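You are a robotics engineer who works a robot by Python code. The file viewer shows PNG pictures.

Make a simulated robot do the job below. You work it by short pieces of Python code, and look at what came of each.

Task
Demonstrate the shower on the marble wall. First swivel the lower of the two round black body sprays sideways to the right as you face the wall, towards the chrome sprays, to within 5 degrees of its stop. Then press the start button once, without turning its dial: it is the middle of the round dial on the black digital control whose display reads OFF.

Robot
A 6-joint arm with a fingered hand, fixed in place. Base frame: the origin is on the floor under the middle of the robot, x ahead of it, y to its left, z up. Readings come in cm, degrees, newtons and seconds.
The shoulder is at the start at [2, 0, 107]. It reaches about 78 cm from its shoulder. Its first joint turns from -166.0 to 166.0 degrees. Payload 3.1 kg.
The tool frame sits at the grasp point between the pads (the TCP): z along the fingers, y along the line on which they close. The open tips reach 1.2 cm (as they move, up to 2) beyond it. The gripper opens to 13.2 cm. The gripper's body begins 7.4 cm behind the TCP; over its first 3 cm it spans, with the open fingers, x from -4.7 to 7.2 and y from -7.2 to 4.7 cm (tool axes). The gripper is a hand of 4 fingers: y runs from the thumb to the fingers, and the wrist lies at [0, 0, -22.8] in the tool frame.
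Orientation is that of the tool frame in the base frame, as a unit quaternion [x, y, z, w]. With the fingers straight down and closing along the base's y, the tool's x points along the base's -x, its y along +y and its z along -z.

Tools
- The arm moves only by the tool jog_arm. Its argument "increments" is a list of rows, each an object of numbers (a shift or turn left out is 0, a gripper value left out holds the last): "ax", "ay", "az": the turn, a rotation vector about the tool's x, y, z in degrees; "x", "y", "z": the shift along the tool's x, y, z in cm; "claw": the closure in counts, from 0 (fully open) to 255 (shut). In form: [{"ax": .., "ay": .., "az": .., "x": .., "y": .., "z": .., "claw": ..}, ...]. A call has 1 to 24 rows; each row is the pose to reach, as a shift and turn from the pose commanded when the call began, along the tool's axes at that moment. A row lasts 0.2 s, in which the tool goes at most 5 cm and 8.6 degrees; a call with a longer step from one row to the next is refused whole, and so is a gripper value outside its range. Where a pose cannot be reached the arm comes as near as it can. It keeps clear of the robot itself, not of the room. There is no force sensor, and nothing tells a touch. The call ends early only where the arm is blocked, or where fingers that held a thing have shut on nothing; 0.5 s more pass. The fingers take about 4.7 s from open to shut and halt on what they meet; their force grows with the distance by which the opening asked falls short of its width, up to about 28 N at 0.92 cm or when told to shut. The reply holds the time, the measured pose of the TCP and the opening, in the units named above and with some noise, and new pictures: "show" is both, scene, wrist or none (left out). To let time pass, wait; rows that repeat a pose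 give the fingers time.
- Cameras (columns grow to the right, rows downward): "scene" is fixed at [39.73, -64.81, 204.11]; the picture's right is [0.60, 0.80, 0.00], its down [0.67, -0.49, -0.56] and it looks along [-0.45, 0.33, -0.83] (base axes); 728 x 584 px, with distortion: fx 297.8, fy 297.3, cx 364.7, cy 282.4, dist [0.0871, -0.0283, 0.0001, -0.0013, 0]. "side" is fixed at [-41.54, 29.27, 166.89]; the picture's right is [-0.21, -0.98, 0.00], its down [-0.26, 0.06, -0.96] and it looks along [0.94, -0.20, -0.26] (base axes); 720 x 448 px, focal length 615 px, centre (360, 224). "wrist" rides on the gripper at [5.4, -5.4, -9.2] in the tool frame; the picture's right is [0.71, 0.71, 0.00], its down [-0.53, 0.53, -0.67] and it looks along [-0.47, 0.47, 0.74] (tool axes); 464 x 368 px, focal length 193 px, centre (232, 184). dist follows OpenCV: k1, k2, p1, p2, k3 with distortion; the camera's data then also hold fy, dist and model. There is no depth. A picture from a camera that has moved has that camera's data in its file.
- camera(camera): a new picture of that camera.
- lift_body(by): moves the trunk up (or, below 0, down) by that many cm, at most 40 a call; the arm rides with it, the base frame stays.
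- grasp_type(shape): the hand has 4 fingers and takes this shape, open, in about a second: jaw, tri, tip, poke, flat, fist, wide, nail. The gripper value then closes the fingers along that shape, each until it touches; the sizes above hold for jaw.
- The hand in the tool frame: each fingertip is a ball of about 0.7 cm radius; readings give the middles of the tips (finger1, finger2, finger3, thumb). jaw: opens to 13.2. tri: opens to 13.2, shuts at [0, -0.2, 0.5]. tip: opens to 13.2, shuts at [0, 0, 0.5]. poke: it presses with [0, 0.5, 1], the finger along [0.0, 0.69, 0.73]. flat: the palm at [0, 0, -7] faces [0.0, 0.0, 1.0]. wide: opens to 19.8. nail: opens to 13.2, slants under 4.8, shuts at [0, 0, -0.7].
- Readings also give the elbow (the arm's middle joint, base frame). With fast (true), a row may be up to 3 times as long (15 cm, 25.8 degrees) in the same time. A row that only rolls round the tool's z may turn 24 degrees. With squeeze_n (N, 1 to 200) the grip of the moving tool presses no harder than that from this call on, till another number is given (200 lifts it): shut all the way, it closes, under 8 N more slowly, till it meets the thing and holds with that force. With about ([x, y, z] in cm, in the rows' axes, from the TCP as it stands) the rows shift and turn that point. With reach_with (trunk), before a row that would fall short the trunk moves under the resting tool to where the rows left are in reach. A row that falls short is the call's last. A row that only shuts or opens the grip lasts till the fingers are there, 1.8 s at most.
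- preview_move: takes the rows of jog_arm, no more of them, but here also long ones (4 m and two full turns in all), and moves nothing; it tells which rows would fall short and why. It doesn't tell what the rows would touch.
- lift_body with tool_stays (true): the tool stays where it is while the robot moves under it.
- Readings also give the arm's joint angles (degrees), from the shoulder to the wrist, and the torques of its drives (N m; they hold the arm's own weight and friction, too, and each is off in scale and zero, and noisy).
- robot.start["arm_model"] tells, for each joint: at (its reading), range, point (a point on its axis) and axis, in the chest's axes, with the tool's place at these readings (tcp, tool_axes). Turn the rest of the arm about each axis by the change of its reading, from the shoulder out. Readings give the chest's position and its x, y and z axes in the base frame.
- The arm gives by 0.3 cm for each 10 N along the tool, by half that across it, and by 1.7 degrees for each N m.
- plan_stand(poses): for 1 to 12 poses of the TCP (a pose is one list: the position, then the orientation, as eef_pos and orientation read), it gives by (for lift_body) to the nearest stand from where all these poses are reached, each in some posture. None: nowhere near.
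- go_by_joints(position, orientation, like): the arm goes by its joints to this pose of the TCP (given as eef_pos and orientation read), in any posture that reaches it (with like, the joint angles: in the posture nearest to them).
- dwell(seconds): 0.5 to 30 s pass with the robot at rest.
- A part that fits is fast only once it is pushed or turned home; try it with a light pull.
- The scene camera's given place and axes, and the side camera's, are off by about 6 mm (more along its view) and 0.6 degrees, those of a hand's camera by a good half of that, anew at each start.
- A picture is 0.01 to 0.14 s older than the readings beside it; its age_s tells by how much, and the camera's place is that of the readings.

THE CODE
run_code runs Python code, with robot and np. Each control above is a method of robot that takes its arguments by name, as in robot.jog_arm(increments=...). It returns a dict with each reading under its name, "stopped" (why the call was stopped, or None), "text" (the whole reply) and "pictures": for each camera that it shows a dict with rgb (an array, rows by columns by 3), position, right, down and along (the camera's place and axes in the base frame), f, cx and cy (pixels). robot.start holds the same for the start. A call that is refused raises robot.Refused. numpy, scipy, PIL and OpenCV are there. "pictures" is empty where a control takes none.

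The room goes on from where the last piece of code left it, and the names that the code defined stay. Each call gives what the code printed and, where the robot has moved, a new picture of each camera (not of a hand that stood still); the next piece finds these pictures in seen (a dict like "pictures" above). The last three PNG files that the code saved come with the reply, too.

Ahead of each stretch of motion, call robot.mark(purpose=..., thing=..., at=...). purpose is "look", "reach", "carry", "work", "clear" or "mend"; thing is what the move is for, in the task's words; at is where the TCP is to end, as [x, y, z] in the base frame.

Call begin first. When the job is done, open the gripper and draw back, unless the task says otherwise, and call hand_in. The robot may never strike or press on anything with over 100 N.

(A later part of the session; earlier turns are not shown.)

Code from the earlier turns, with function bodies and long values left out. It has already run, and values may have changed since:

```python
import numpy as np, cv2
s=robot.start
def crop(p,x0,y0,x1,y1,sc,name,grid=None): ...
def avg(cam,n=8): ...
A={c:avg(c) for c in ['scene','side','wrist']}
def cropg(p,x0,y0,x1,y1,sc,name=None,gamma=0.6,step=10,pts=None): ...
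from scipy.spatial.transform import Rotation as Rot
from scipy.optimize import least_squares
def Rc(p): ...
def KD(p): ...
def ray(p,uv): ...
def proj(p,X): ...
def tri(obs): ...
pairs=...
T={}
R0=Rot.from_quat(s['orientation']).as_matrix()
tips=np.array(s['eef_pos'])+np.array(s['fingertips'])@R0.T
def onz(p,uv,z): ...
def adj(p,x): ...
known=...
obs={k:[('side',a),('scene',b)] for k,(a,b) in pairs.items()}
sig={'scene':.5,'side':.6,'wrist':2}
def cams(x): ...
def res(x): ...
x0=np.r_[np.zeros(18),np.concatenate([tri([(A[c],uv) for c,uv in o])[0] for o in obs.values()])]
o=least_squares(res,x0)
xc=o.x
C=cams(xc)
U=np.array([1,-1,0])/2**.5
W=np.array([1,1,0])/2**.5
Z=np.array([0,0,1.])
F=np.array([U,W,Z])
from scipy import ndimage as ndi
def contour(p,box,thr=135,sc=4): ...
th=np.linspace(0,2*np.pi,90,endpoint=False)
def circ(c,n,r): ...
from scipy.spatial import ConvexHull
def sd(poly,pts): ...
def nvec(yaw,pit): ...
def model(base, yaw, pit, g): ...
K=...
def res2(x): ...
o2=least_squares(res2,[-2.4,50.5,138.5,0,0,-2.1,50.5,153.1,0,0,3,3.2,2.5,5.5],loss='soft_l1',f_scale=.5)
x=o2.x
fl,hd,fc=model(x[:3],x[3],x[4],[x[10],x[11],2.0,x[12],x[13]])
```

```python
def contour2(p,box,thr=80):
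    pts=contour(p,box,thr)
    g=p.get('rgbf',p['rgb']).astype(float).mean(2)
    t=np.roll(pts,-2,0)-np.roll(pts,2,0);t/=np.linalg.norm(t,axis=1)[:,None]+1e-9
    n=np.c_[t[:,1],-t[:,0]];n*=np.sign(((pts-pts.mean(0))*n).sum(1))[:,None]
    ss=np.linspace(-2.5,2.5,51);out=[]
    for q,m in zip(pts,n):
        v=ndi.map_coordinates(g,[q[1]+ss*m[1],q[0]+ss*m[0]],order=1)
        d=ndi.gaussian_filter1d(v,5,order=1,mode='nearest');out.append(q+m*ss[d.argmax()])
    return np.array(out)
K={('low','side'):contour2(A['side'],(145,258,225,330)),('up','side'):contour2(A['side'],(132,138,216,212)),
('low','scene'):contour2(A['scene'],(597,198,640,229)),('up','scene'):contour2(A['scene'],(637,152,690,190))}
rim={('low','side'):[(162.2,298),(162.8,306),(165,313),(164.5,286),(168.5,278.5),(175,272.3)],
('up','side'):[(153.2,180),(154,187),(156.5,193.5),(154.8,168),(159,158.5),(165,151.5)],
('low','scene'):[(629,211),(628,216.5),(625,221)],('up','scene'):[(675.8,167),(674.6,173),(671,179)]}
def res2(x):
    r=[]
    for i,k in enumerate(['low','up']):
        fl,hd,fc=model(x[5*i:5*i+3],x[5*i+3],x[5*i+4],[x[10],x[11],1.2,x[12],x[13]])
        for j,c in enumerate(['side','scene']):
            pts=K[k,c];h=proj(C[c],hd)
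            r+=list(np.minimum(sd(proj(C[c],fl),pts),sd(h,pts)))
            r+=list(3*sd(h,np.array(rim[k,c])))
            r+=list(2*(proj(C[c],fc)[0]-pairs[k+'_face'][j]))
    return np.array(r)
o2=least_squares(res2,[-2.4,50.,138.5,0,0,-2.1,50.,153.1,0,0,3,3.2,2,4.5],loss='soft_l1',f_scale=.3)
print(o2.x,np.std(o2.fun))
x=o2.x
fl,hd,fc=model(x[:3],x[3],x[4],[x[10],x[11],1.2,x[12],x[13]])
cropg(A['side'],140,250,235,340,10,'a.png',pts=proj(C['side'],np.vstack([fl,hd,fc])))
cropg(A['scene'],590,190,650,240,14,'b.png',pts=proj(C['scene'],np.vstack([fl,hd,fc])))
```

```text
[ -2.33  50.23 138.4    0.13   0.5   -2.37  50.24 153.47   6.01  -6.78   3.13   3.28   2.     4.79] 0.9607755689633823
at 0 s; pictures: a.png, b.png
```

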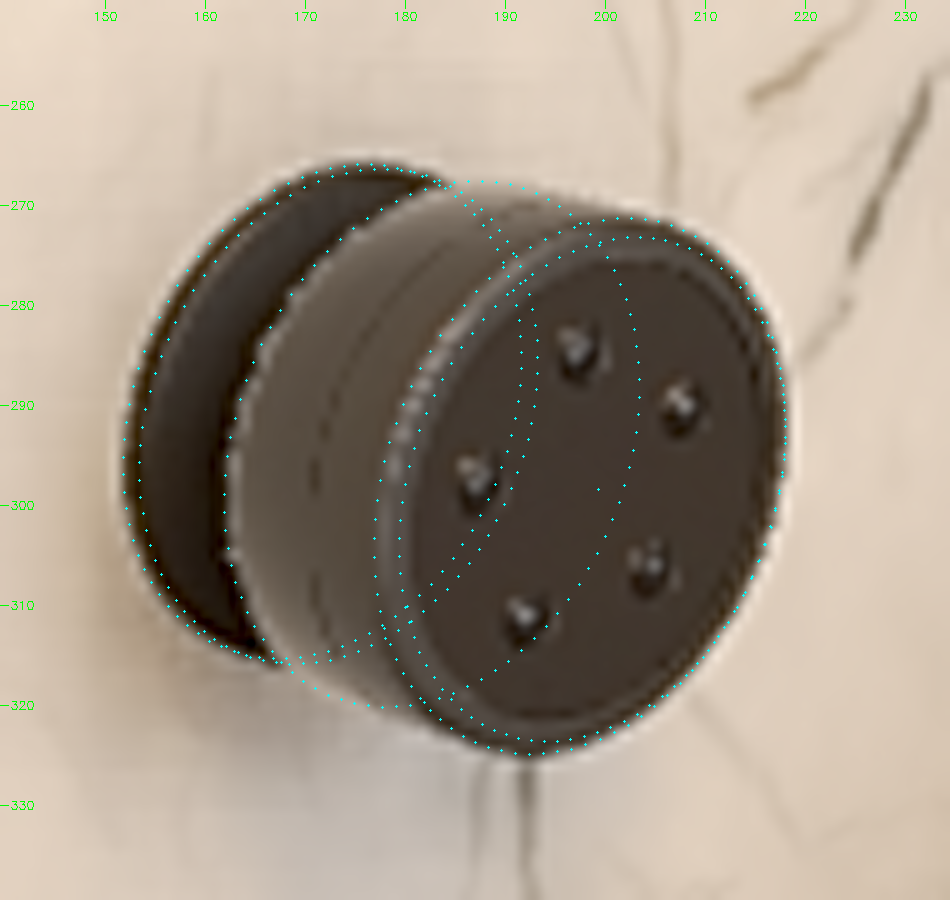

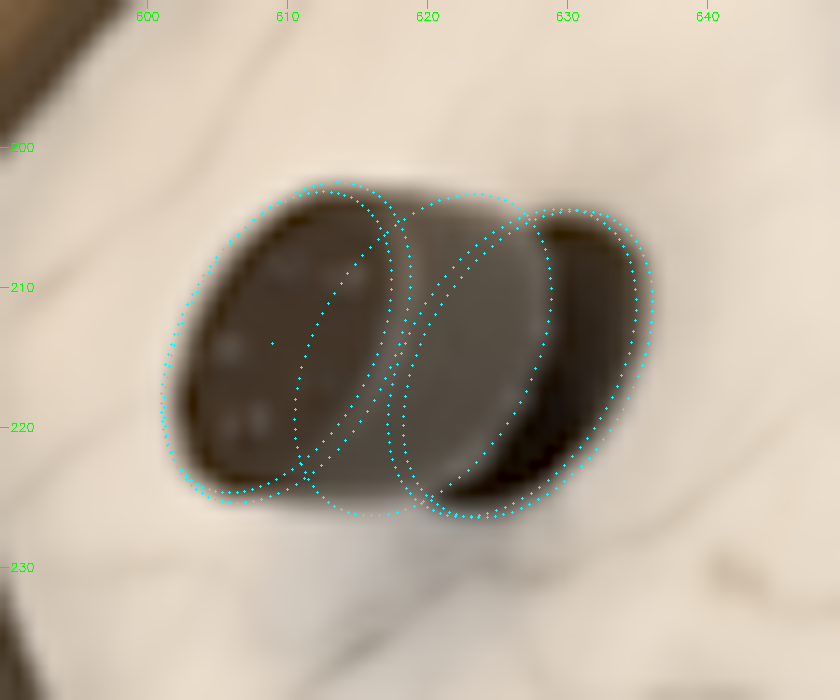

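```python
am=s['arm_model'];q_at=np.array(am['at']);pts_=np.array(am['point']);ax_=np.array(am['axis']);rng=np.array(am['range'])
ch0=np.array(s['chest position']);chR=np.array(s['chest axes']).T
def fk(q,dz=0,full=False):
    R=np.eye(3);t=np.zeros(3);js=[]
    for i in range(7):
        js.append(R@pts_[i]+t)
        if i==2: continue
        Ri=Rot.from_rotvec(ax_[i]/np.linalg.norm(ax_[i])*np.radians(q[i]-q_at[i])).as_matrix()
        t=t+R@(pts_[i]-Ri@pts_[i]);R=R@Ri
    p=chR@(R@np.array(am['tcp'])+t)+ch0+Z*dz;Rt=chR@R@np.array(am['tool_axes']).T
    if full: return p,Rt,np.array(js)@chR.T+ch0+Z*dz
    return p,Rt
idx=[0,1,3,4,5,6]
def ik(p,R,q0,dz=0):
    def f(v):
        q=np.zeros(7);q[idx]=v;a,b=fk(q,dz)
        return np.r_[a-p,20*Rot.from_matrix(b@R.T).as_rotvec()]
    o=least_squares(f,np.array(q0,float)[idx]);q=np.zeros(7);q[idx]=o.x;return q,np.linalg.norm(o.fun)
Rg=Rot.from_rotvec(U*np.pi/2).as_matrix()@np.diag([-1,1,-1.])
print('tool axes in wall frame (columns)\n',F@Rg, 'cam',F@Rg@[5.4,-5.4,-9.2])
def Rz(a): return Rot.from_rotvec(Z*np.radians(a)).as_matrix()
piv=F.T@[-2.3,48.4,138.4]
for dz in [0,10,13,16]:
    print('dz',dz);q=[-50,0,0,120,0,-30,-90]
    for nm,p,R in [('pre',F.T@[-2.3,39,138.4],Rg)]+[('sw%d'%a,piv+Rz(a)@(-W*2.4),Rz(a)@Rg) for a in (0,10,20,30)]+[('out',piv+Rz(30)@(-W*8),Rz(30)@Rg),('predial',F.T@[24.4,40,121.6],Rg),('dial',F.T@[24.4,46,121.6],Rg)]:
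        q,e=ik(p,R,q,dz);print(nm,q,round(e,2),fk(q,dz,True)[2][3])
```

```text
tool axes in wall frame (columns)
 [[-0.71 -0.71  0.  ]
 [-0.    0.    1.  ]
 [-0.71  0.71 -0.  ]] cam [ 0.   -9.2  -7.64]
dz 0
pre [-59.15 -31.1    0.   115.32 -68.27  15.27  22.54] 0.0 [ -3.79  -9.71 132.34]
sw0 [-54.71 -17.03   0.   105.52 -81.3    9.83  36.16] 0.0 [ -0.78  -3.94 134.33]
sw10 [-43.33 -16.87   0.   105.4  -97.08 -11.75  52.23] 0.0 [ -1.45  -3.27 134.34]
sw20 [-33.16 -13.53   0.   102.54 -91.57 -31.85  46.85] 0.0 [ -0.63  -1.73 134.58]
sw30 [-25.59  -7.63   0.    97.03 -90.51 -49.4   45.78] 0.0 [  1.73  -0.14 134.75]
out [-15.13 -14.33   0.   103.24 -90.62 -59.87  46.24] 0.0 [ -1.4   -0.93 134.53]
predial [ 10.49   1.07   0.   124.24 -68.32 -62.46   4.31] 0.0 [  5.82  -0.71 134.48]
dial [  1.51   8.31   0.   115.32 -62.27 -55.03   2.46] 0.0 [  9.31  -0.2  133.78]
dz 10
pre [-59.12 -32.06   0.   137.03  44.26 -20.47 -87.4 ] 0.0 [ -4.01 -10.07 142.14]
sw0 [-54.69 -16.27   0.   126.05  26.81 -21.94 -70.12] 0.0 [ -0.57  -3.65 144.39]
sw10 [-43.33 -16.1    0.   125.91 -31.34 -22.87 -15.71] 0.0 [ -1.18  -3.01 144.41]
sw20 [-33.16 -12.59   0.   122.87 -60.81 -37.17   9.96] 0.0 [ -0.25  -1.48 144.62]
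sw30 [-25.59  -6.58   0.   117.15 -73.23 -52.47  18.68] 0.0 [  2.19   0.08 144.76]
out [-15.13 -13.42   0.   123.62 -78.66 -61.88  21.94] 0.0 [ -0.98  -0.81 144.58]
predial [ 10.5   15.52   0.   132.16 -59.84 -72.37 -17.49] 0.0 [ 12.43  -1.93 142.65]
dial [  1.51  21.16   0.   122.81 -52.5  -66.12 -17.2 ] 0.0 [ 15.06  -0.35 141.49]
dz 13
pre [-59.12 -30.54   0.   142.61  33.83 -26.01 -76.07] 0.0 [ -3.66  -9.5  145.45]
sw0 [-54.7  -14.37   0.   131.01  20.87 -28.23 -63.58] 0.0 [ -0.05  -2.91 147.53]
sw10 [-43.33 -14.2    0.   130.87 -24.69 -28.94 -23.09] 0.0 [ -0.52  -2.39 147.54]
sw20 [-33.16 -10.68   0.   127.72 -53.78 -40.82   0.93] 0.0 [  0.52  -0.98 147.7 ]
sw30 [-25.59  -4.72   0.   121.84 -68.65 -54.61  10.98] 0.0 [  3.     0.47 147.74]
out [-15.13 -11.51   0.   128.49 -75.24 -63.42  14.51] 0.0 [ -0.1   -0.57 147.67]
predial [ 10.5   21.24   0.   132.94 -58.24 -75.71 -23.28] 0.0 [ 14.88  -2.39 144.47]
dial [  1.51  26.18   0.   123.54 -50.67 -69.69 -22.06] 0.0 [ 17.14  -0.4  143.25]
dz 16
pre [-59.13 -27.88   0.   147.7   26.86 -32.72 -68.08] 0.0 [ -3.05  -8.47 148.93]
sw0 [-54.7  -11.57   0.   135.41  17.07 -35.04 -59.12] 0.0 [  0.73  -1.81 150.67]
sw10 [-43.33 -11.41   0.   135.26 -20.33 -35.58 -28.24] 0.0 [  0.46  -1.47 150.67]
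sw20 [-33.16  -7.93   0.   131.98 -47.95 -45.25  -7.03] 0.0 [  1.63  -0.26 150.75]
sw30 [-25.59  -2.1    0.   125.92 -64.49 -57.27   3.56] 0.0 [  4.14   1.01 150.66]
out [-15.13  -8.75   0.   132.78 -72.   -65.41   7.01] 0.0 [  1.19  -0.23 150.74]
predial [ 10.5   27.4    0.   132.95 -57.08 -79.01 -28.61] 0.0 [ 17.37  -2.85 145.93]
dial [  1.51  31.61   0.   123.54 -49.27 -73.18 -26.44] 0.0 [ 19.27  -0.46 144.72]
at 0 s; pictures: none, as the robot has not moved
```

```python
dz=11
ppre=F.T@[-2.3,39.5,138.4]
qpre,e=ik(ppre,Rg,[-59,-30,0,137,40,-22,-85],dz);print(qpre,e)
ft=np.array(s['fingertips'])
for a in np.linspace(0,1,13):
    q=q_at+(qpre-q_at)*a;p,R,js=fk(q,dz,True)
    tp=(p+ft@R.T)@F.T
    print(round(a,2),'tcp',F@p,'maxw tips %.1f'%tp[:,1].max(),'minz %.1f'%tp[:,2].min(),'wrist',F@js[5],'elbow',F@js[3])
print(robot.plan_stand(poses=[list(ppre)+list(Rot.from_matrix(Rg).as_quat())])['text'])
```

```text
[-58.68 -30.47   0.   138.25  38.57 -22.3  -81.43] 1.1648422803607328e-13
0.0 tcp [ 28.13  33.85 129.85] maxw tips 38.9 minz 129.3 wrist [ 28.13  33.85 152.64] elbow [ 13.37  15.93 138.4 ]
0.08 tcp [ 25.62  38.09 130.36] maxw tips 43.6 minz 128.9 wrist [ 24.85  34.83 152.9 ] elbow [ 11.05  15.14 140.11]
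0.17 tcp [ 22.39  41.87 131.12] maxw tips 47.6 minz 128.7 wrist [ 21.46  35.28 152.91] elbow [  8.84  13.95 141.62]
0.25 tcp [ 18.66  45.   132.09] maxw tips 50.7 minz 128.9 wrist [ 18.04  35.21 152.66] elbow [  6.82  12.39 142.91]
0.33 tcp [ 14.66  47.36 133.24] maxw tips 52.8 minz 129.3 wrist [ 14.68  34.64 152.14] elbow [  5.05  10.5  143.97]
0.42 tcp [ 10.65  48.87 134.48] maxw tips 54.0 minz 129.9 wrist [ 11.46  33.57 151.35] elbow [  3.58   8.33 144.79]
0.5 tcp [  6.87  49.53 135.74] maxw tips 54.1 minz 130.7 wrist [  8.44  32.05 150.29] elbow [  2.46   5.94 145.37]
0.58 tcp [  3.54  49.36 136.91] maxw tips 53.4 minz 131.5 wrist [  5.7   30.14 148.95] elbow [  1.72   3.39 145.69]
0.67 tcp [  0.82  48.46 137.9 ] maxw tips 51.8 minz 132.4 wrist [  3.29  27.87 147.35] elbow [  1.38   0.75 145.75]
0.75 tcp [ -1.16  46.91 138.6 ] maxw tips 49.6 minz 133.0 wrist [  1.26  25.32 145.49] elbow [  1.45  -1.91 145.55]
0.83 tcp [ -2.35  44.84 138.95] maxw tips 46.8 minz 133.4 wrist [ -0.36  22.57 143.36] elbow [  1.93  -4.52 145.11]
0.92 tcp [ -2.72  42.33 138.89] maxw tips 43.6 minz 133.5 wrist [ -1.55  19.67 141.  ] elbow [  2.8   -7.   144.41]
1.0 tcp [ -2.3  39.5 138.4] maxw tips 40.0 minz 133.3 wrist [ -2.3   16.71 138.4 ] elbow [  4.03  -9.3  143.46]
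by: 0.0
at 0 s; pictures: scene, wrist, side
```

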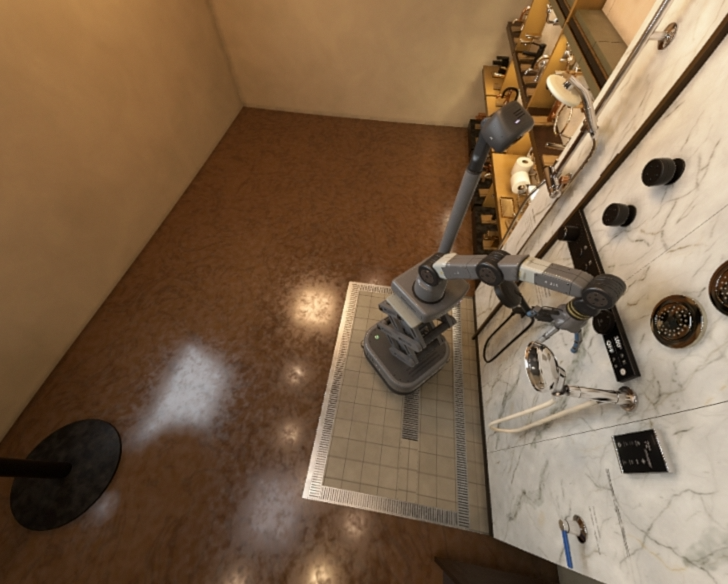

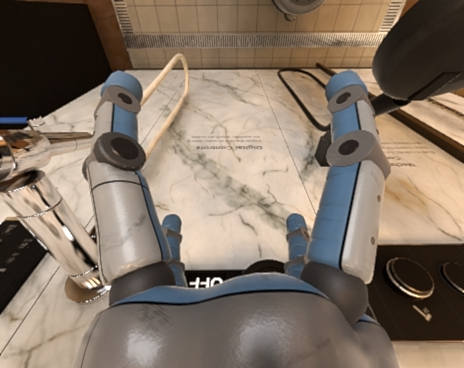

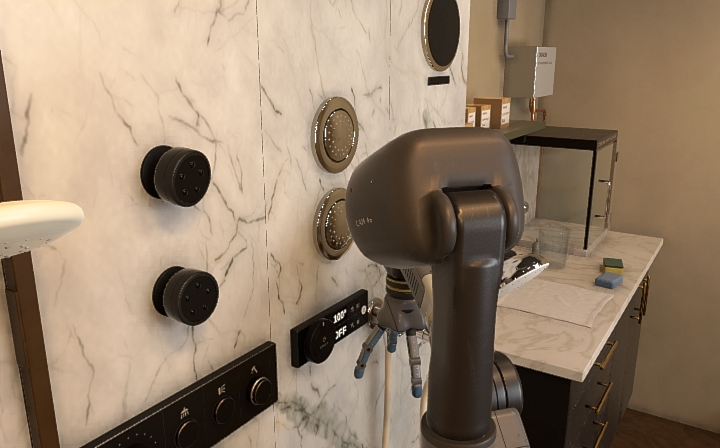

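```python
def path_to_pre(q0,q1,dz,N):
    p0=fk(q0,dz)[0];p1=fk(q1,dz)[0];out=[];q=np.array(q0,float)
    for i in range(1,N+1):
        t=i/N;a=0.45*t+0.55*(3*t*t-2*t**3)
        pt=p0+(p1-p0)*a;qw=q0[4:]+(q1[4:]-q0[4:])*a
        f=lambda v: fk(np.r_[v[0],v[1],0,v[2],qw],dz)[0]-pt
        v=least_squares(f,q[[0,1,3]]).x;q=np.r_[v[0],v[1],0,v[2],qw];out.append(q)
    return out
qs=path_to_pre(q_at,qpre,11,20);Rp=R0
for q in qs:
    p,R,js=fk(q,11,True);tp=(p+ft@R.T)@F.T
    print(q,'tcp',F@p,'maxw %.1f'%tp[:,1].max(),'wrist',F@js[5],'step %.1f'%np.degrees(Rot.from_matrix(R@Rp.T).magnitude()),'head dist %.1f %.1f'%(np.linalg.norm(js[5]-[-1,15.4,157.6]),np.linalg.norm(js[5]-[-1,15.4,168.6])));Rp=R
X,e=tri([(C['side'],(25,222)),(C['scene'],(564,90))]);print(F@X,e)
```

```text
[ -5.99  31.87   0.    36.16   1.02 110.84 -84.39] tcp [ 27.32  34.   130.08] maxw 39.2 wrist [ 27.34  33.41 152.86] step 1.6 head dist 45.6 48.0
[ -6.57  27.09   0.    43.61   2.33 106.2  -84.29] tcp [ 26.29  34.19 130.37] maxw 39.4 wrist [ 26.23  32.68 153.11] step 2.5 head dist 44.2 46.7
[ -7.24  21.67   0.    51.68   3.89 100.66 -84.16] tcp [ 25.06  34.42 130.71] maxw 39.7 wrist [ 24.82  31.62 153.33] step 3.4 head dist 42.5 44.9
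[ -8.03  15.76   0.    60.11   5.68  94.33 -84.02] tcp [ 23.65  34.68 131.11] maxw 40.0 wrist [ 23.13  30.25 153.46] step 4.3 head dist 40.3 42.9
[ -8.95   9.54   0.    68.68   7.65  87.32 -83.87] tcp [ 22.09  34.97 131.55] maxw 40.3 wrist [ 21.22  28.62 153.42] step 5.1 head dist 37.9 40.6
[-10.09   3.14   0.    77.27   9.79  79.75 -83.7 ] tcp [ 20.41  35.28 132.02] maxw 40.4 wrist [ 19.14  26.81 153.14] step 5.8 head dist 35.2 38.2
[-11.52  -3.26   0.    85.73  12.05  71.73 -83.52] tcp [ 18.62  35.62 132.52] maxw 40.5 wrist [ 16.96  24.9  152.57] step 6.3 head dist 32.5 35.9
[-13.35  -9.48   0.    93.91  14.41  63.37 -83.33] tcp [ 16.76  35.96 133.05] maxw 40.6 wrist [ 14.74  23.02 151.69] step 6.7 head dist 29.9 33.8
[-15.66 -15.32   0.   101.67  16.83  54.78 -83.14] tcp [ 14.85  36.32 133.58] maxw 40.5 wrist [ 12.57  21.25 150.53] step 6.9 head dist 27.5 32.1
[-18.54 -20.57   0.   108.85  19.29  46.08 -82.95] tcp [ 12.92  36.68 134.13] maxw 40.5 wrist [ 10.53  19.7  149.14] step 6.8 head dist 25.5 31.0
[-21.99 -25.04   0.   115.32  21.74  37.38 -82.76] tcp [ 10.98  37.03 134.67] maxw 40.5 wrist [  8.65  18.42 147.61] step 6.7 head dist 24.0 30.3
[-25.98 -28.59   0.   120.96  24.16  28.8  -82.57] tcp [  9.07  37.39 135.21] maxw 40.4 wrist [  6.95  17.45 146.04] step 6.3 head dist 23.0 30.1
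[-30.4  -31.16   0.   125.72  26.52  20.43 -82.38] tcp [  7.21  37.73 135.73] maxw 40.3 wrist [  5.43  16.79 144.52] step 5.8 head dist 22.5 30.2
[-35.1  -32.78   0.   129.58  28.78  12.41 -82.2 ] tcp [  5.42  38.07 136.23] maxw 40.2 wrist [  4.04  16.39 143.13] step 5.3 head dist 22.2 30.5
[-39.88 -33.54   0.   132.58  30.92   4.84 -82.03] tcp [  3.74  38.38 136.7 ] maxw 40.2 wrist [  2.75  16.21 141.9 ] step 4.7 head dist 22.1 30.9
[-44.55 -33.6    0.   134.8   32.9   -2.17 -81.88] tcp [  2.18  38.67 137.14] maxw 40.1 wrist [  1.54  16.19 140.86] step 4.1 head dist 22.1 31.3
[-48.92 -33.12   0.   136.35  34.68  -8.5  -81.74] tcp [  0.77  38.93 137.54] maxw 40.0 wrist [  0.41  16.28 140.  ] step 3.5 head dist 22.2 31.6
[-52.82 -32.32   0.   137.36  36.24 -14.04 -81.61] tcp [ -0.46  39.16 137.88] maxw 40.0 wrist [ -0.63  16.41 139.32] step 2.9 head dist 22.2 31.9
[-56.11 -31.37   0.   137.95  37.55 -18.67 -81.51] tcp [ -1.49  39.35 138.17] maxw 40.0 wrist [ -1.55  16.57 138.79] step 2.3 head dist 22.3 32.1
[-58.68 -30.47   0.   138.25  38.57 -22.3  -81.43] tcp [ -2.3  39.5 138.4] maxw 40.0 wrist [ -2.3   16.71 138.4 ] step 1.7 head dist 22.3 32.3
[-31.12  27.76 157.49] [np.float64(0.3068966384521132), np.float64(0.3068966384521344)]
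at 0 s; pictures: none, as the robot has not moved
```

```python
robot.mark(purpose='reach',thing='lower black body spray',at=[float(v) for v in ppre])
r=robot.lift_body(by=11);print(r['text'])
def pose(r): return np.array(r['eef_pos']),Rot.from_quat(r['orientation']).as_matrix()
def mkrows(poses,p0,R0_,claws=None):
    rows=[]
    for i,(p,R) in enumerate(poses):
        d=R0_.T@(p-p0);a=np.degrees(Rot.from_matrix(R0_.T@R).as_rotvec())
        row=dict(x=float(d[0]),y=float(d[1]),z=float(d[2]),ax=float(a[0]),ay=float(a[1]),az=float(a[2]))
        if claws is not None and claws[i] is not None: row['claw']=int(round(claws[i]))
        rows.append(row)
    return rows
pc,Rcmd=pose(r)
poses=[fk(q,11) for q in qs]
rows=mkrows(poses,pc,Rcmd,np.linspace(0,60,21)[1:])
print(robot.preview_move(increments=rows)['text'])
```

```text
time: 1.9
eef_pos: [44.06, 4.09, 129.9]
orientation: [-0.001, 1.0, -0.001, -0.001]
opening: 13.16
shape: jaw
fingertips: [[7.25, 0.02, 0.53], [-0.04, 7.17, 0.5], [-7.21, -0.01, 0.49], [-0.08, -7.31, 0.47]]
joint angles: [-5.5, 36.4, 0.0, 28.7, 0.0, 114.9, -84.5]
joint torques: [-0.78, -9.84, -0.42, -4.21, -0.32, -0.01, 0.06]
elbow: [21.04, 1.84, 138.16]
trunk travel left (down, up): [-30.4, 8.1]
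chest position: [0.0, 0.06, 118.16]
chest axes: [[1.0, 0.0, -0.0008], [0.0, 1.0, -0.0004], [0.0008, 0.0004, 1.0]]
every row is in reach
fingertips at the last pose, as now bent (base frame): [[22.8, 33.5, 133.2], [22.8, 33.5, 143.4], [30.0, 26.3, 143.4], [30.1, 26.2, 133.2]]
at 2 s; pictures: scene, wrist, side
```

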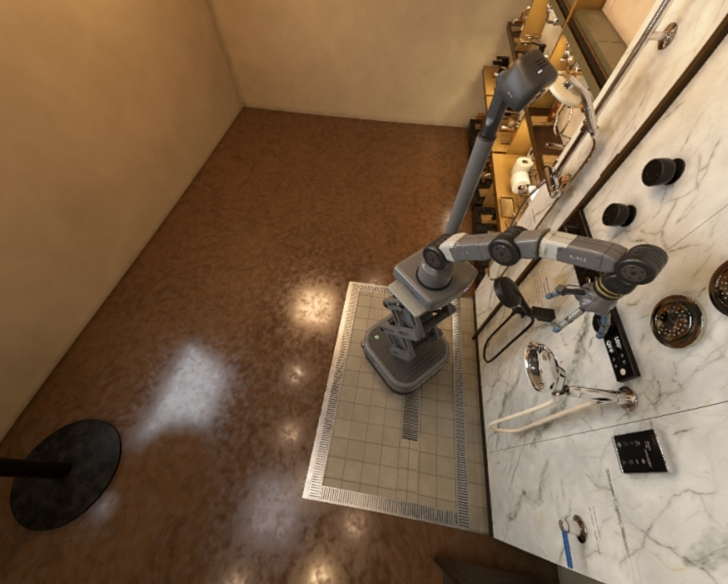

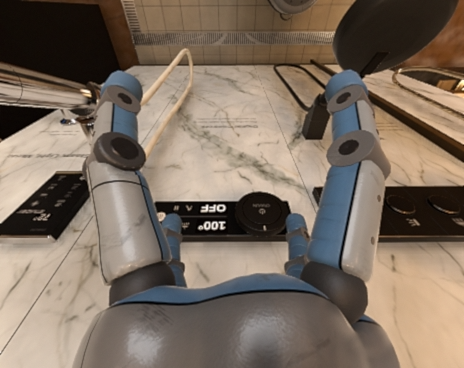

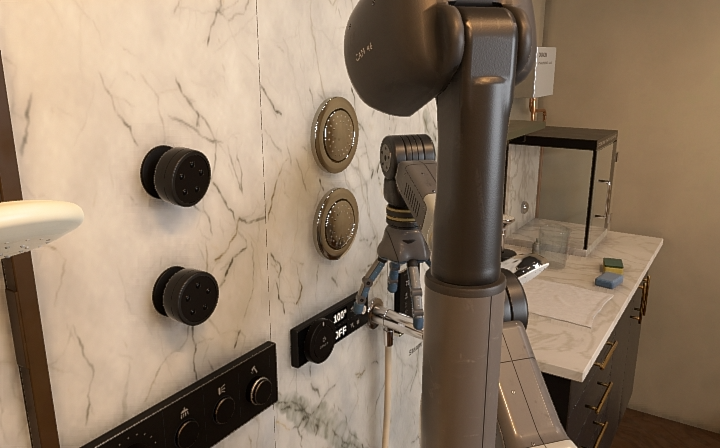

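```python
B={c:avg(c,6) for c in ['scene','side','wrist']};rB=r
tipsB=pc+np.array(r['fingertips'])@Rcmd.T
cropg(B['wrist'],145,175,325,255,7,'a.png',pts=proj(adj(B['wrist'],xc[12:18]),np.array([T[k] for k in ['dial_icon','dial_tick','white','i1','i4']])))
cropg(B['scene'],535,270,625,350,10,'b.png',pts=proj(C['scene'],tipsB))
cropg(B['side'],340,260,440,340,9,'c.png',pts=proj(C['side'],tipsB))
print(proj(C['scene'],tipsB),proj(C['side'],tipsB))
```

```text
[[548.28 296.04]
 [587.99 301.05]
 [598.74 334.88]
 [556.33 329.54]] [[417.3  324.33]
 [358.26 308.69]
 [391.47 288.25]
 [447.93 300.67]]
at 2 s; pictures: a.png, b.png, c.png
```

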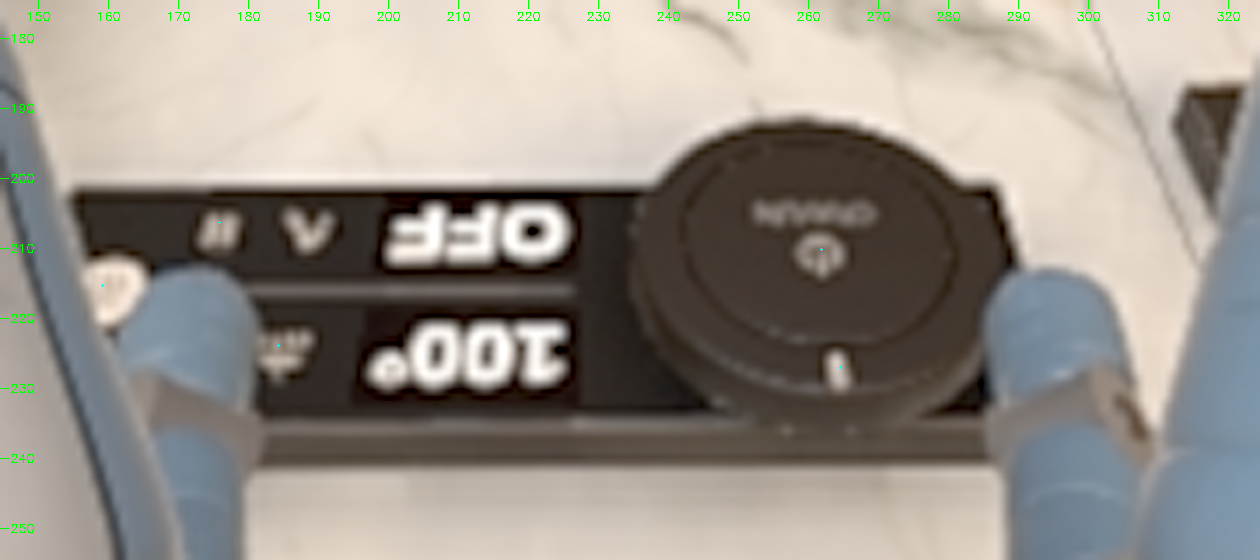

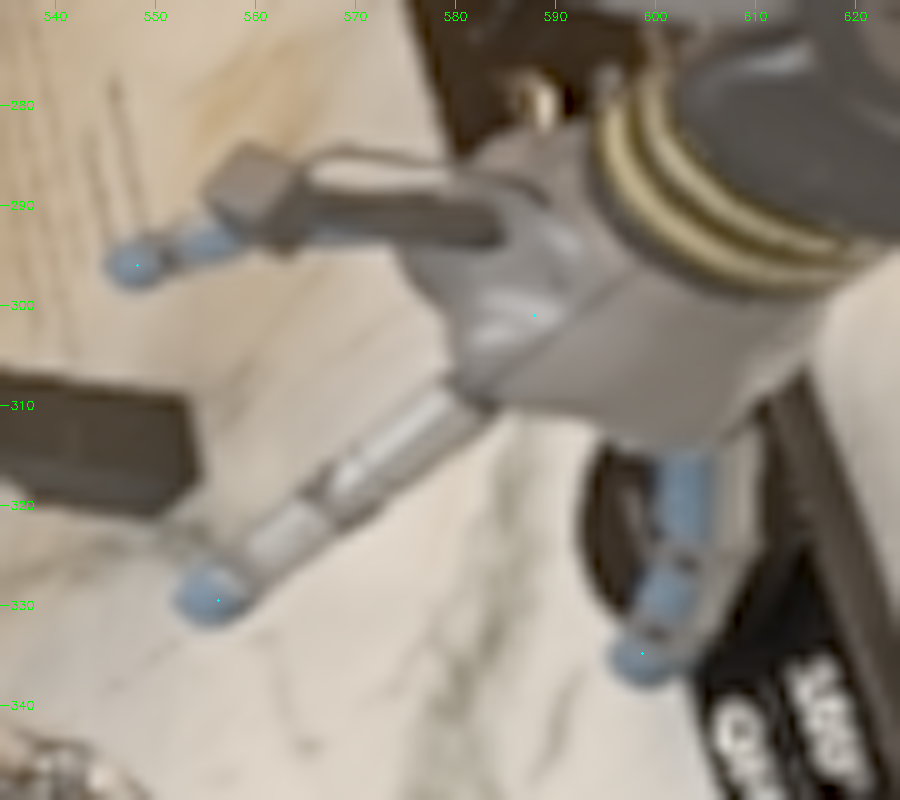

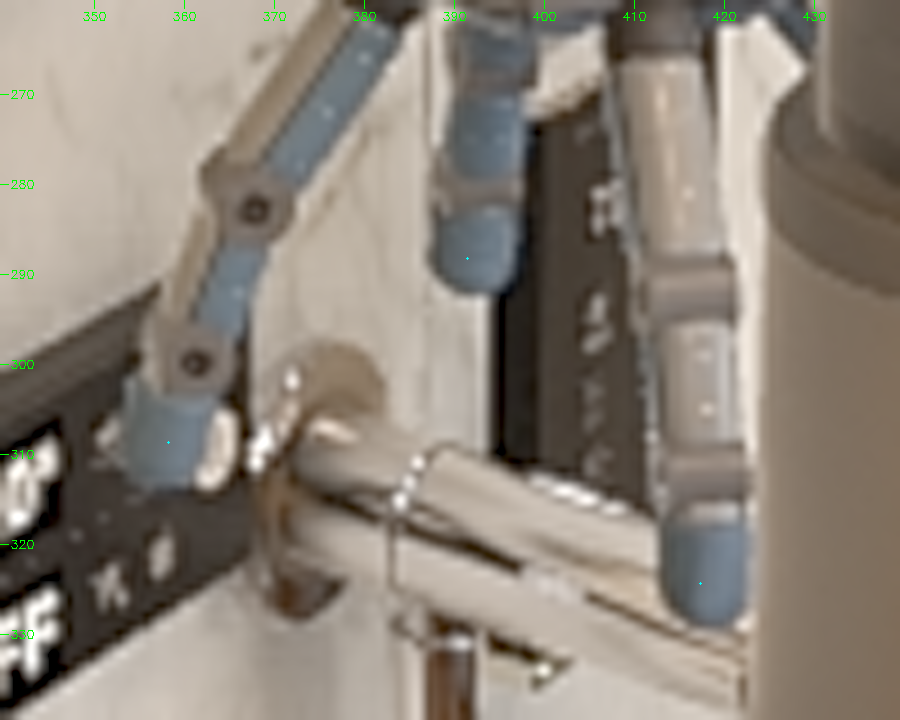

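```python
robot.mark(purpose='reach',thing='lower black body spray',at=[float(v) for v in ppre])
r=robot.jog_arm(increments=rows);print(r['text'],r['stopped'])
pc,Rcmd=poses[-1]
p,R=pose(r);print(F@p,np.degrees(Rot.from_matrix(R@Rg.T).as_rotvec()))
```

```text
time: 6.2
eef_pos: [28.92, 25.18, 136.85]
orientation: [-0.018, 0.772, 0.423, 0.474]
opening: 10.63
shape: jaw
fingertips: [[6.06, 0.03, 0.44], [0.02, 5.97, 0.47], [-6.08, 0.0, 0.44], [0.01, -6.01, 0.51]]
joint angles: [-42.9, -34.3, 0.0, 134.6, 21.6, 0.7, -71.3]
joint torques: [-0.89, -0.85, -0.32, -5.47, -0.3, -1.0, 0.1]
elbow: [-7.2, -8.61, 142.73]
out of reach, approached as far as the arm can: row 16 (row 16: the arm can't take that pose from this posture; short by 0.8 cm and 2.0 degrees)
joints allow a turn about the tool's z of: [310.0, -200.0]
trunk travel left (down, up): [-30.4, 8.1]
chest position: [0.06, -0.05, 118.06]
chest axes: [[1.0, 0.0, -0.0001], [0.0, 1.0, -0.0004], [0.0001, 0.0004, 1.0]] None
[  2.64  38.25 136.85] [-11.01   4.8   -1.47]
at 6 s; pictures: scene, wrist, side
```

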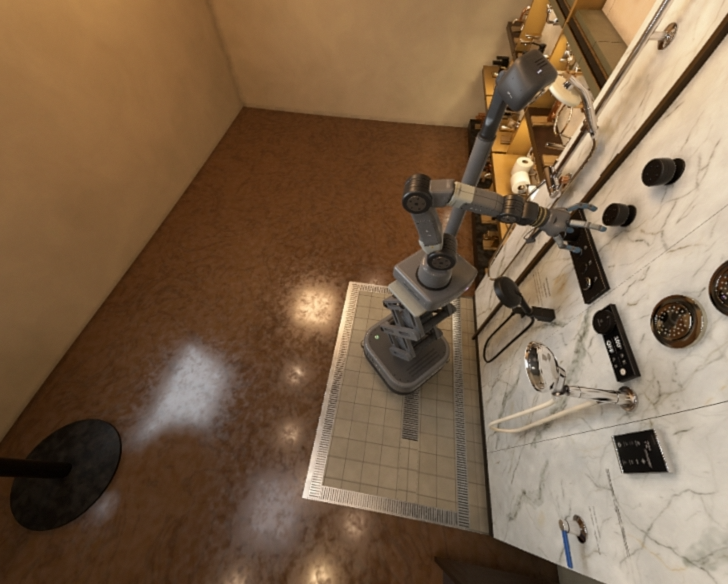

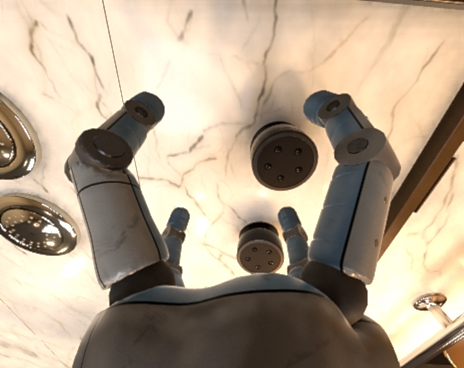

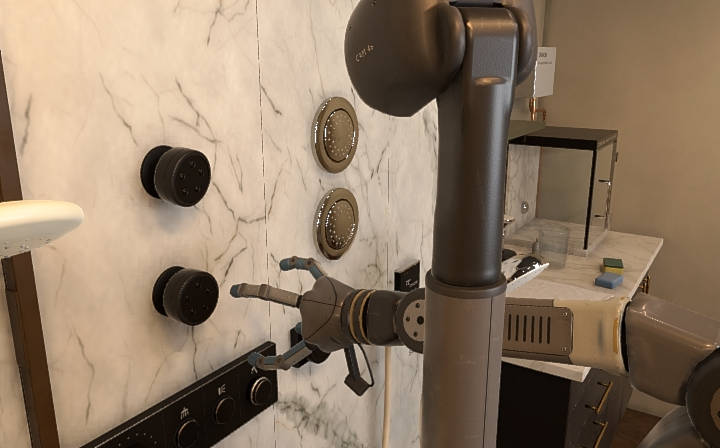

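```python
D={c:avg(c,6) for c in ['scene','side','wrist']};rD=r
pD,RD=pose(r);tipsD=pD+np.array(r['fingertips'])@RD.T
Cw=adj(D['wrist'],xc[12:18])
cropg(D['wrist'],235,110,335,200,10,'a.png',pts=proj(Cw,np.vstack([fl,hd,fc])))
cropg(D['side'],220,245,330,380,8,'b.png',pts=proj(C['side'],tipsD))
cropg(D['scene'],550,190,640,265,10,'c.png',pts=proj(C['scene'],tipsD))
print(proj(C['scene'],tipsD),proj(C['side'],tipsD))
```

```text
[[569.39 228.7 ]
 [592.53 207.92]
 [601.87 227.47]
 [576.82 248.17]] [[253.81 357.56]
 [236.53 290.75]
 [284.65 264.46]
 [299.07 326.84]]
at 6 s; pictures: a.png, b.png, c.png
```

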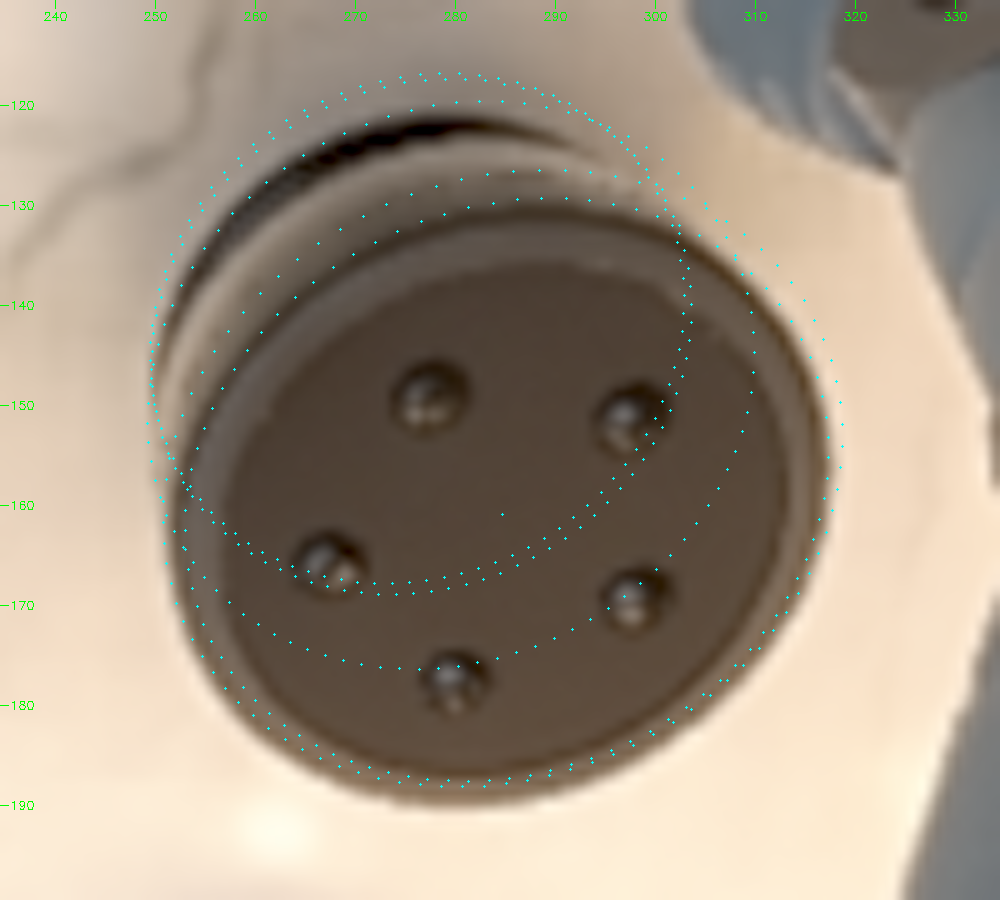

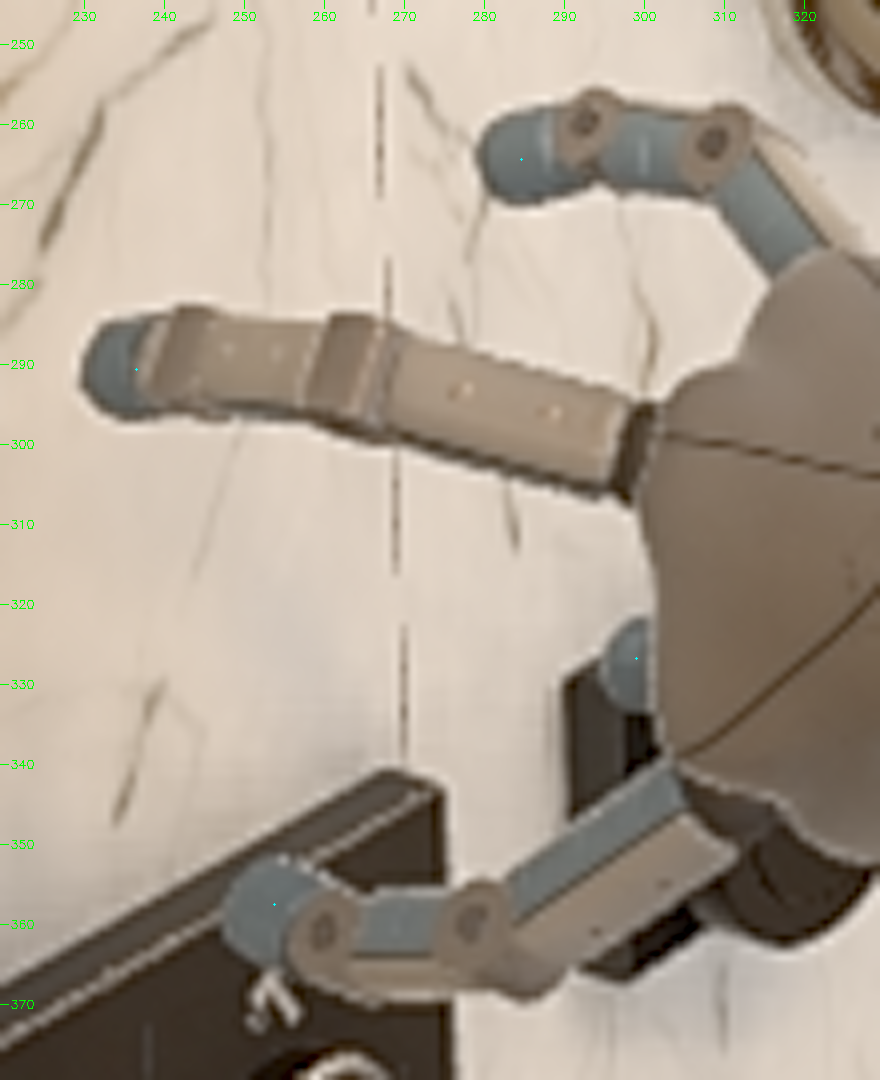

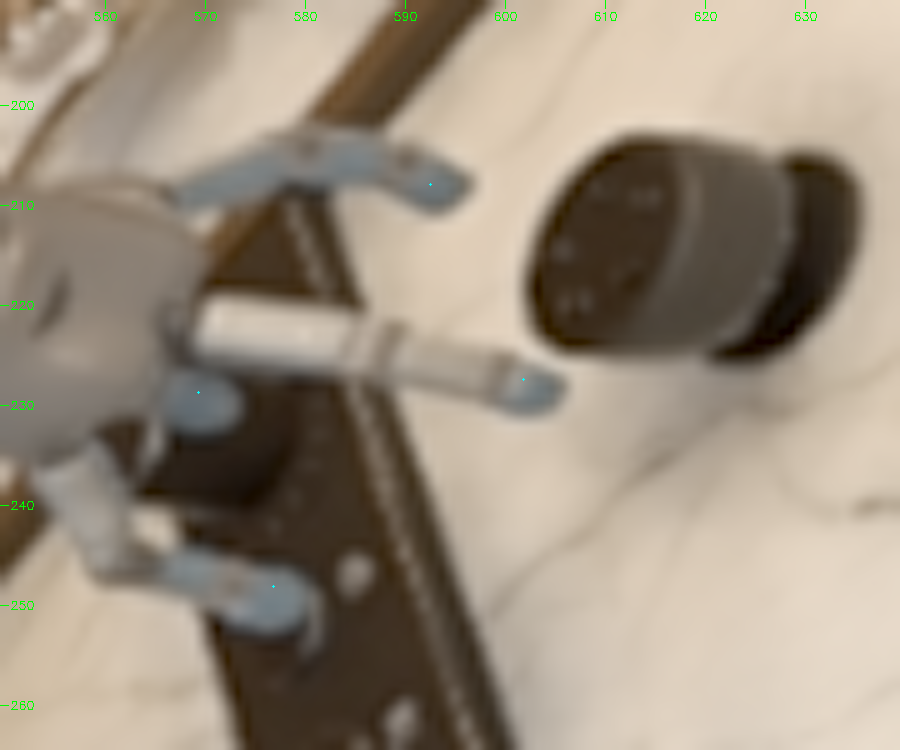

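```python
V={'scene':(A['scene'],0),'side':(A['side'],1),'wrist':(A['wrist'],2),'wB':(B['wrist'],2),'wD':(D['wrist'],2)}
sig.update(wB=1.0,wD=1.0)
known2=known+[('scene',tipsB[0],(548,295.7)),('scene',tipsB[2],(599,334.8)),('scene',tipsB[3],(555.4,329)),
('side',tipsB[0],(417.9,324.2)),('side',tipsB[1],(357.8,309.2)),('side',tipsB[2],(392.2,288)),
('scene',tipsD[0],(570.4,229.8)),('scene',tipsD[1],(593.3,207.8)),('scene',tipsD[2],(602.7,228.1)),('scene',tipsD[3],(577.3,249.6)),
('side',tipsD[0],(253.8,357.8)),('side',tipsD[1],(236,290.6)),('side',tipsD[2],(285.2,264.1)),('side',tipsD[3],(300.3,327.6))]
obs['dial_icon'].append(('wB',(261.7,211)));obs['dial_tick'].append(('wB',(264.2,227.3)));obs['i4'].append(('wB',(176,207.5)))
# nozzles: top, upper right, lower right, lower left, upper left (as one faces the wall)
noz_side=[(197.4,284.6),(207.6,290.2),(204.4,306.2),(192.1,311.3),(187.2,297.6)]
noz_w=[(280,177.8),(267.5,166),(277.6,149.4),(297.7,151.4),(298.1,169.4)]
for i in range(5): obs['n%d'%i]=[('side',noz_side[i]),('wD',noz_w[i])]
obs['low_face'].append(('wD',(284.1,163.1)))
def cams(x): return {c:adj(p,x[6*i:6*i+6]) for c,(p,i) in V.items()}
known=known2
x0=np.r_[xc[:18],np.concatenate([tri([(cams(xc)[c],uv) for c,uv in o])[0] for o in obs.values()])]
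o=least_squares(res,x0);xc=o.x;C=cams(xc);print(xc[:18].reshape(3,6),o.cost,np.abs(o.fun).max())
for j,k in enumerate(obs): T[k]=xc[18+3*j:21+3*j];print(k,F@T[k])
N0=np.array([T['n%d'%i] for i in range(5)]);print(F@N0.mean(0),np.linalg.norm(N0-N0.mean(0),axis=1),F@np.linalg.svd(N0-N0.mean(0))[2][2])
cen=F@N0.mean(0)
ppre=F.T@[cen[0],41.5,cen[2]]
qn=np.array(r['joint angles']);dz=r['chest position'][2]-ch0[2]
qpre,e=ik(ppre,Rg,[-59,-30,0,137,40,-22,-85],dz);print(qpre)
for a in np.linspace(0,1,6):
    p,R=fk(qn+(qpre-qn)*a,dz);print(F@p,((p+np.array(r['fingertips'])@R.T)@W).max())
```

```text
[[ 0.83 -0.43  0.29  0.7   0.6   0.1 ]
 [ 0.13  0.01 -0.   -0.09 -0.13  0.37]
 [-0.08 -0.17 -0.25 -0.24 -0.24 -0.  ]] 14.854028428992127 1.5158944502800296
low_face [ -2.48  45.46 138.58]
up_face [ -2.17  45.5  153.18]
dial_icon [ 24.31  46.63 121.96]
dial_tick [ 24.29  46.71 124.64]
white [ 38.9   48.26 121.49]
panel_tr_back [ 40.66  49.72 124.69]
panel_br_front [ 40.54  48.44 118.4 ]
i1 [ 34.99  48.18 123.06]
i4 [ 36.81  48.22 119.84]
btn3 [  9.5   46.95 119.65]
icon3 [  9.49  48.33 122.65]
n0 [ -2.38  45.49 140.28]
n1 [ -0.86  45.47 139.05]
n2 [ -1.53  45.47 137.22]
n3 [ -3.49  45.48 137.26]
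n4 [ -4.02  45.54 139.17]
[ -2.45  45.49 138.59] [1.68 1.66 1.66 1.69 1.67] [-0.02 -1.    0.01]
[-57.63 -25.89   0.   134.53  35.05 -22.4  -77.97]
[  2.67  38.27 136.6 ] 39.609157559469146
[  1.5   39.13 137.18] 40.229825718286406
[  0.41  39.88 137.67] 40.77813889431903
[ -0.62  40.52 138.08] 41.26845130239444
[ -1.57  41.06 138.39] 41.654348590083266
[ -2.45  41.5  138.59] 42.010000292132
at 6 s; pictures: none, as the robot has not moved
```

```python
robot.mark(purpose='reach',thing='lower black body spray',at=[float(v) for v in ppre])
r=robot.go_by_joints(position=[float(v) for v in ppre],orientation=[float(v) for v in Rot.from_matrix(Rg).as_quat()],like=[float(v) for v in qpre])
print(r['text']);pc,Rcmd=ppre.copy(),Rg.copy()
p,R=pose(r);print(F@p,np.degrees(Rot.from_matrix(R@Rg.T).as_rotvec()))
```

```text
time: 7.3
eef_pos: [27.69, 31.14, 138.6]
orientation: [-0.001, 0.706, 0.501, 0.501]
opening: 10.63
shape: jaw
fingertips: [[6.06, 0.03, 0.44], [0.02, 5.97, 0.47], [-6.08, 0.0, 0.44], [0.01, -6.01, 0.51]]
joint angles: [-57.4, -25.8, 0.0, 135.1, 33.4, -22.9, -76.3]
joint torques: [0.11, -2.34, -0.53, -5.65, -0.53, -0.7, 0.15]
elbow: [-2.65, -7.39, 144.21]
trunk travel left (down, up): [-30.4, 8.1]
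chest position: [0.06, -0.04, 118.06]
chest axes: [[1.0, 0.0, -0.0001], [0.0, 1.0, -0.0004], [0.0001, 0.0004, 1.0]]
[ -2.44  41.6  138.6 ] [ 0.09 -0.2   0.08]
at 7 s; pictures: scene, wrist, side
```

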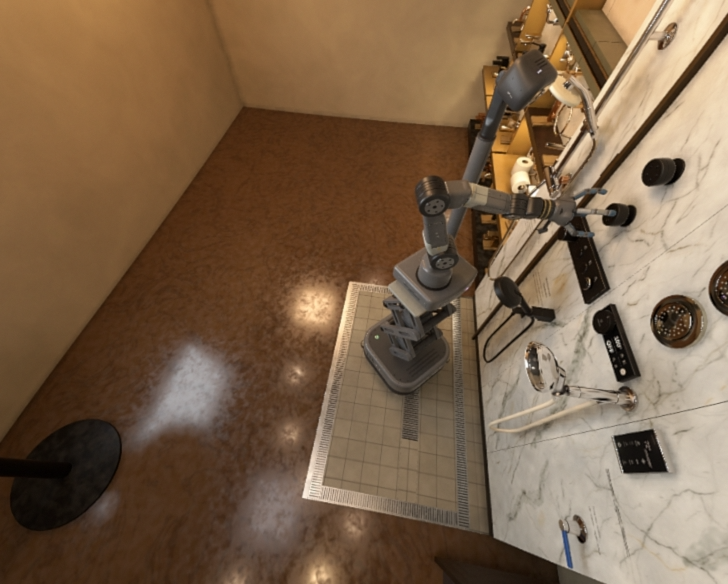

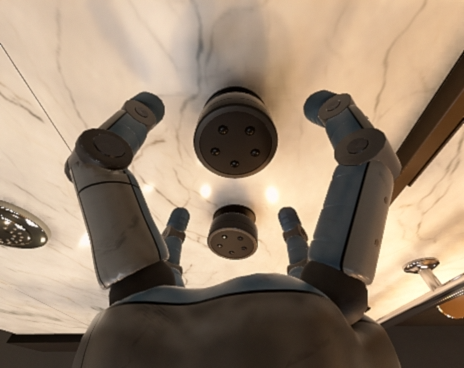

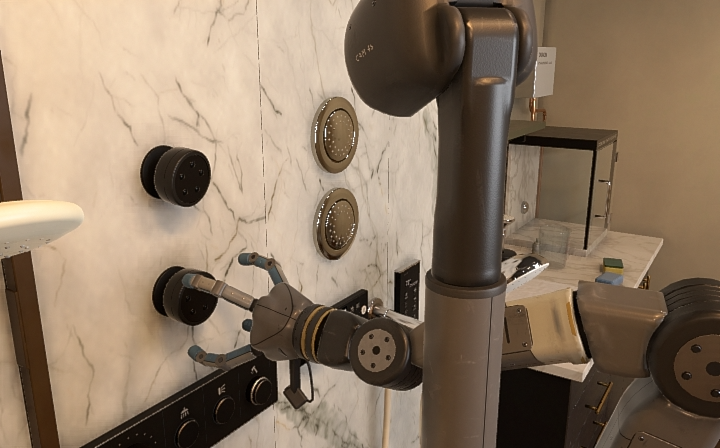

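```python
E={c:avg(c,6) for c in ['wrist']}
Cw=adj(E['wrist'],xc[12:18])
fl,hd,fc=model(np.array([cen[0],50.2,cen[2]]),0,0,[3.0,3.15,1.7,2.0,4.6])
cropg(E['wrist'],180,75,290,270,6,'a.png',pts=proj(Cw,np.vstack([fl,hd,N0])))
pg=F.T@[cen[0],46.25,cen[2]];piv=F.T@[cen[0],48.5,cen[2]]
def sw(a): return piv+Rz(a)@(pg-piv),Rz(a)@Rg
print(robot.preview_move(increments=mkrows([(pg,Rg)]+[sw(a) for a in range(3,40,3)],pc,Rcmd))['text'])
```

```text
every row is in reach
fingertips at the last pose, as now bent (base frame): [[28.2, 34.7, 134.4], [28.2, 34.7, 142.8], [36.6, 33.8, 142.8], [36.6, 33.8, 134.4]]
at 7 s; pictures: scene, wrist, side, a.png
```

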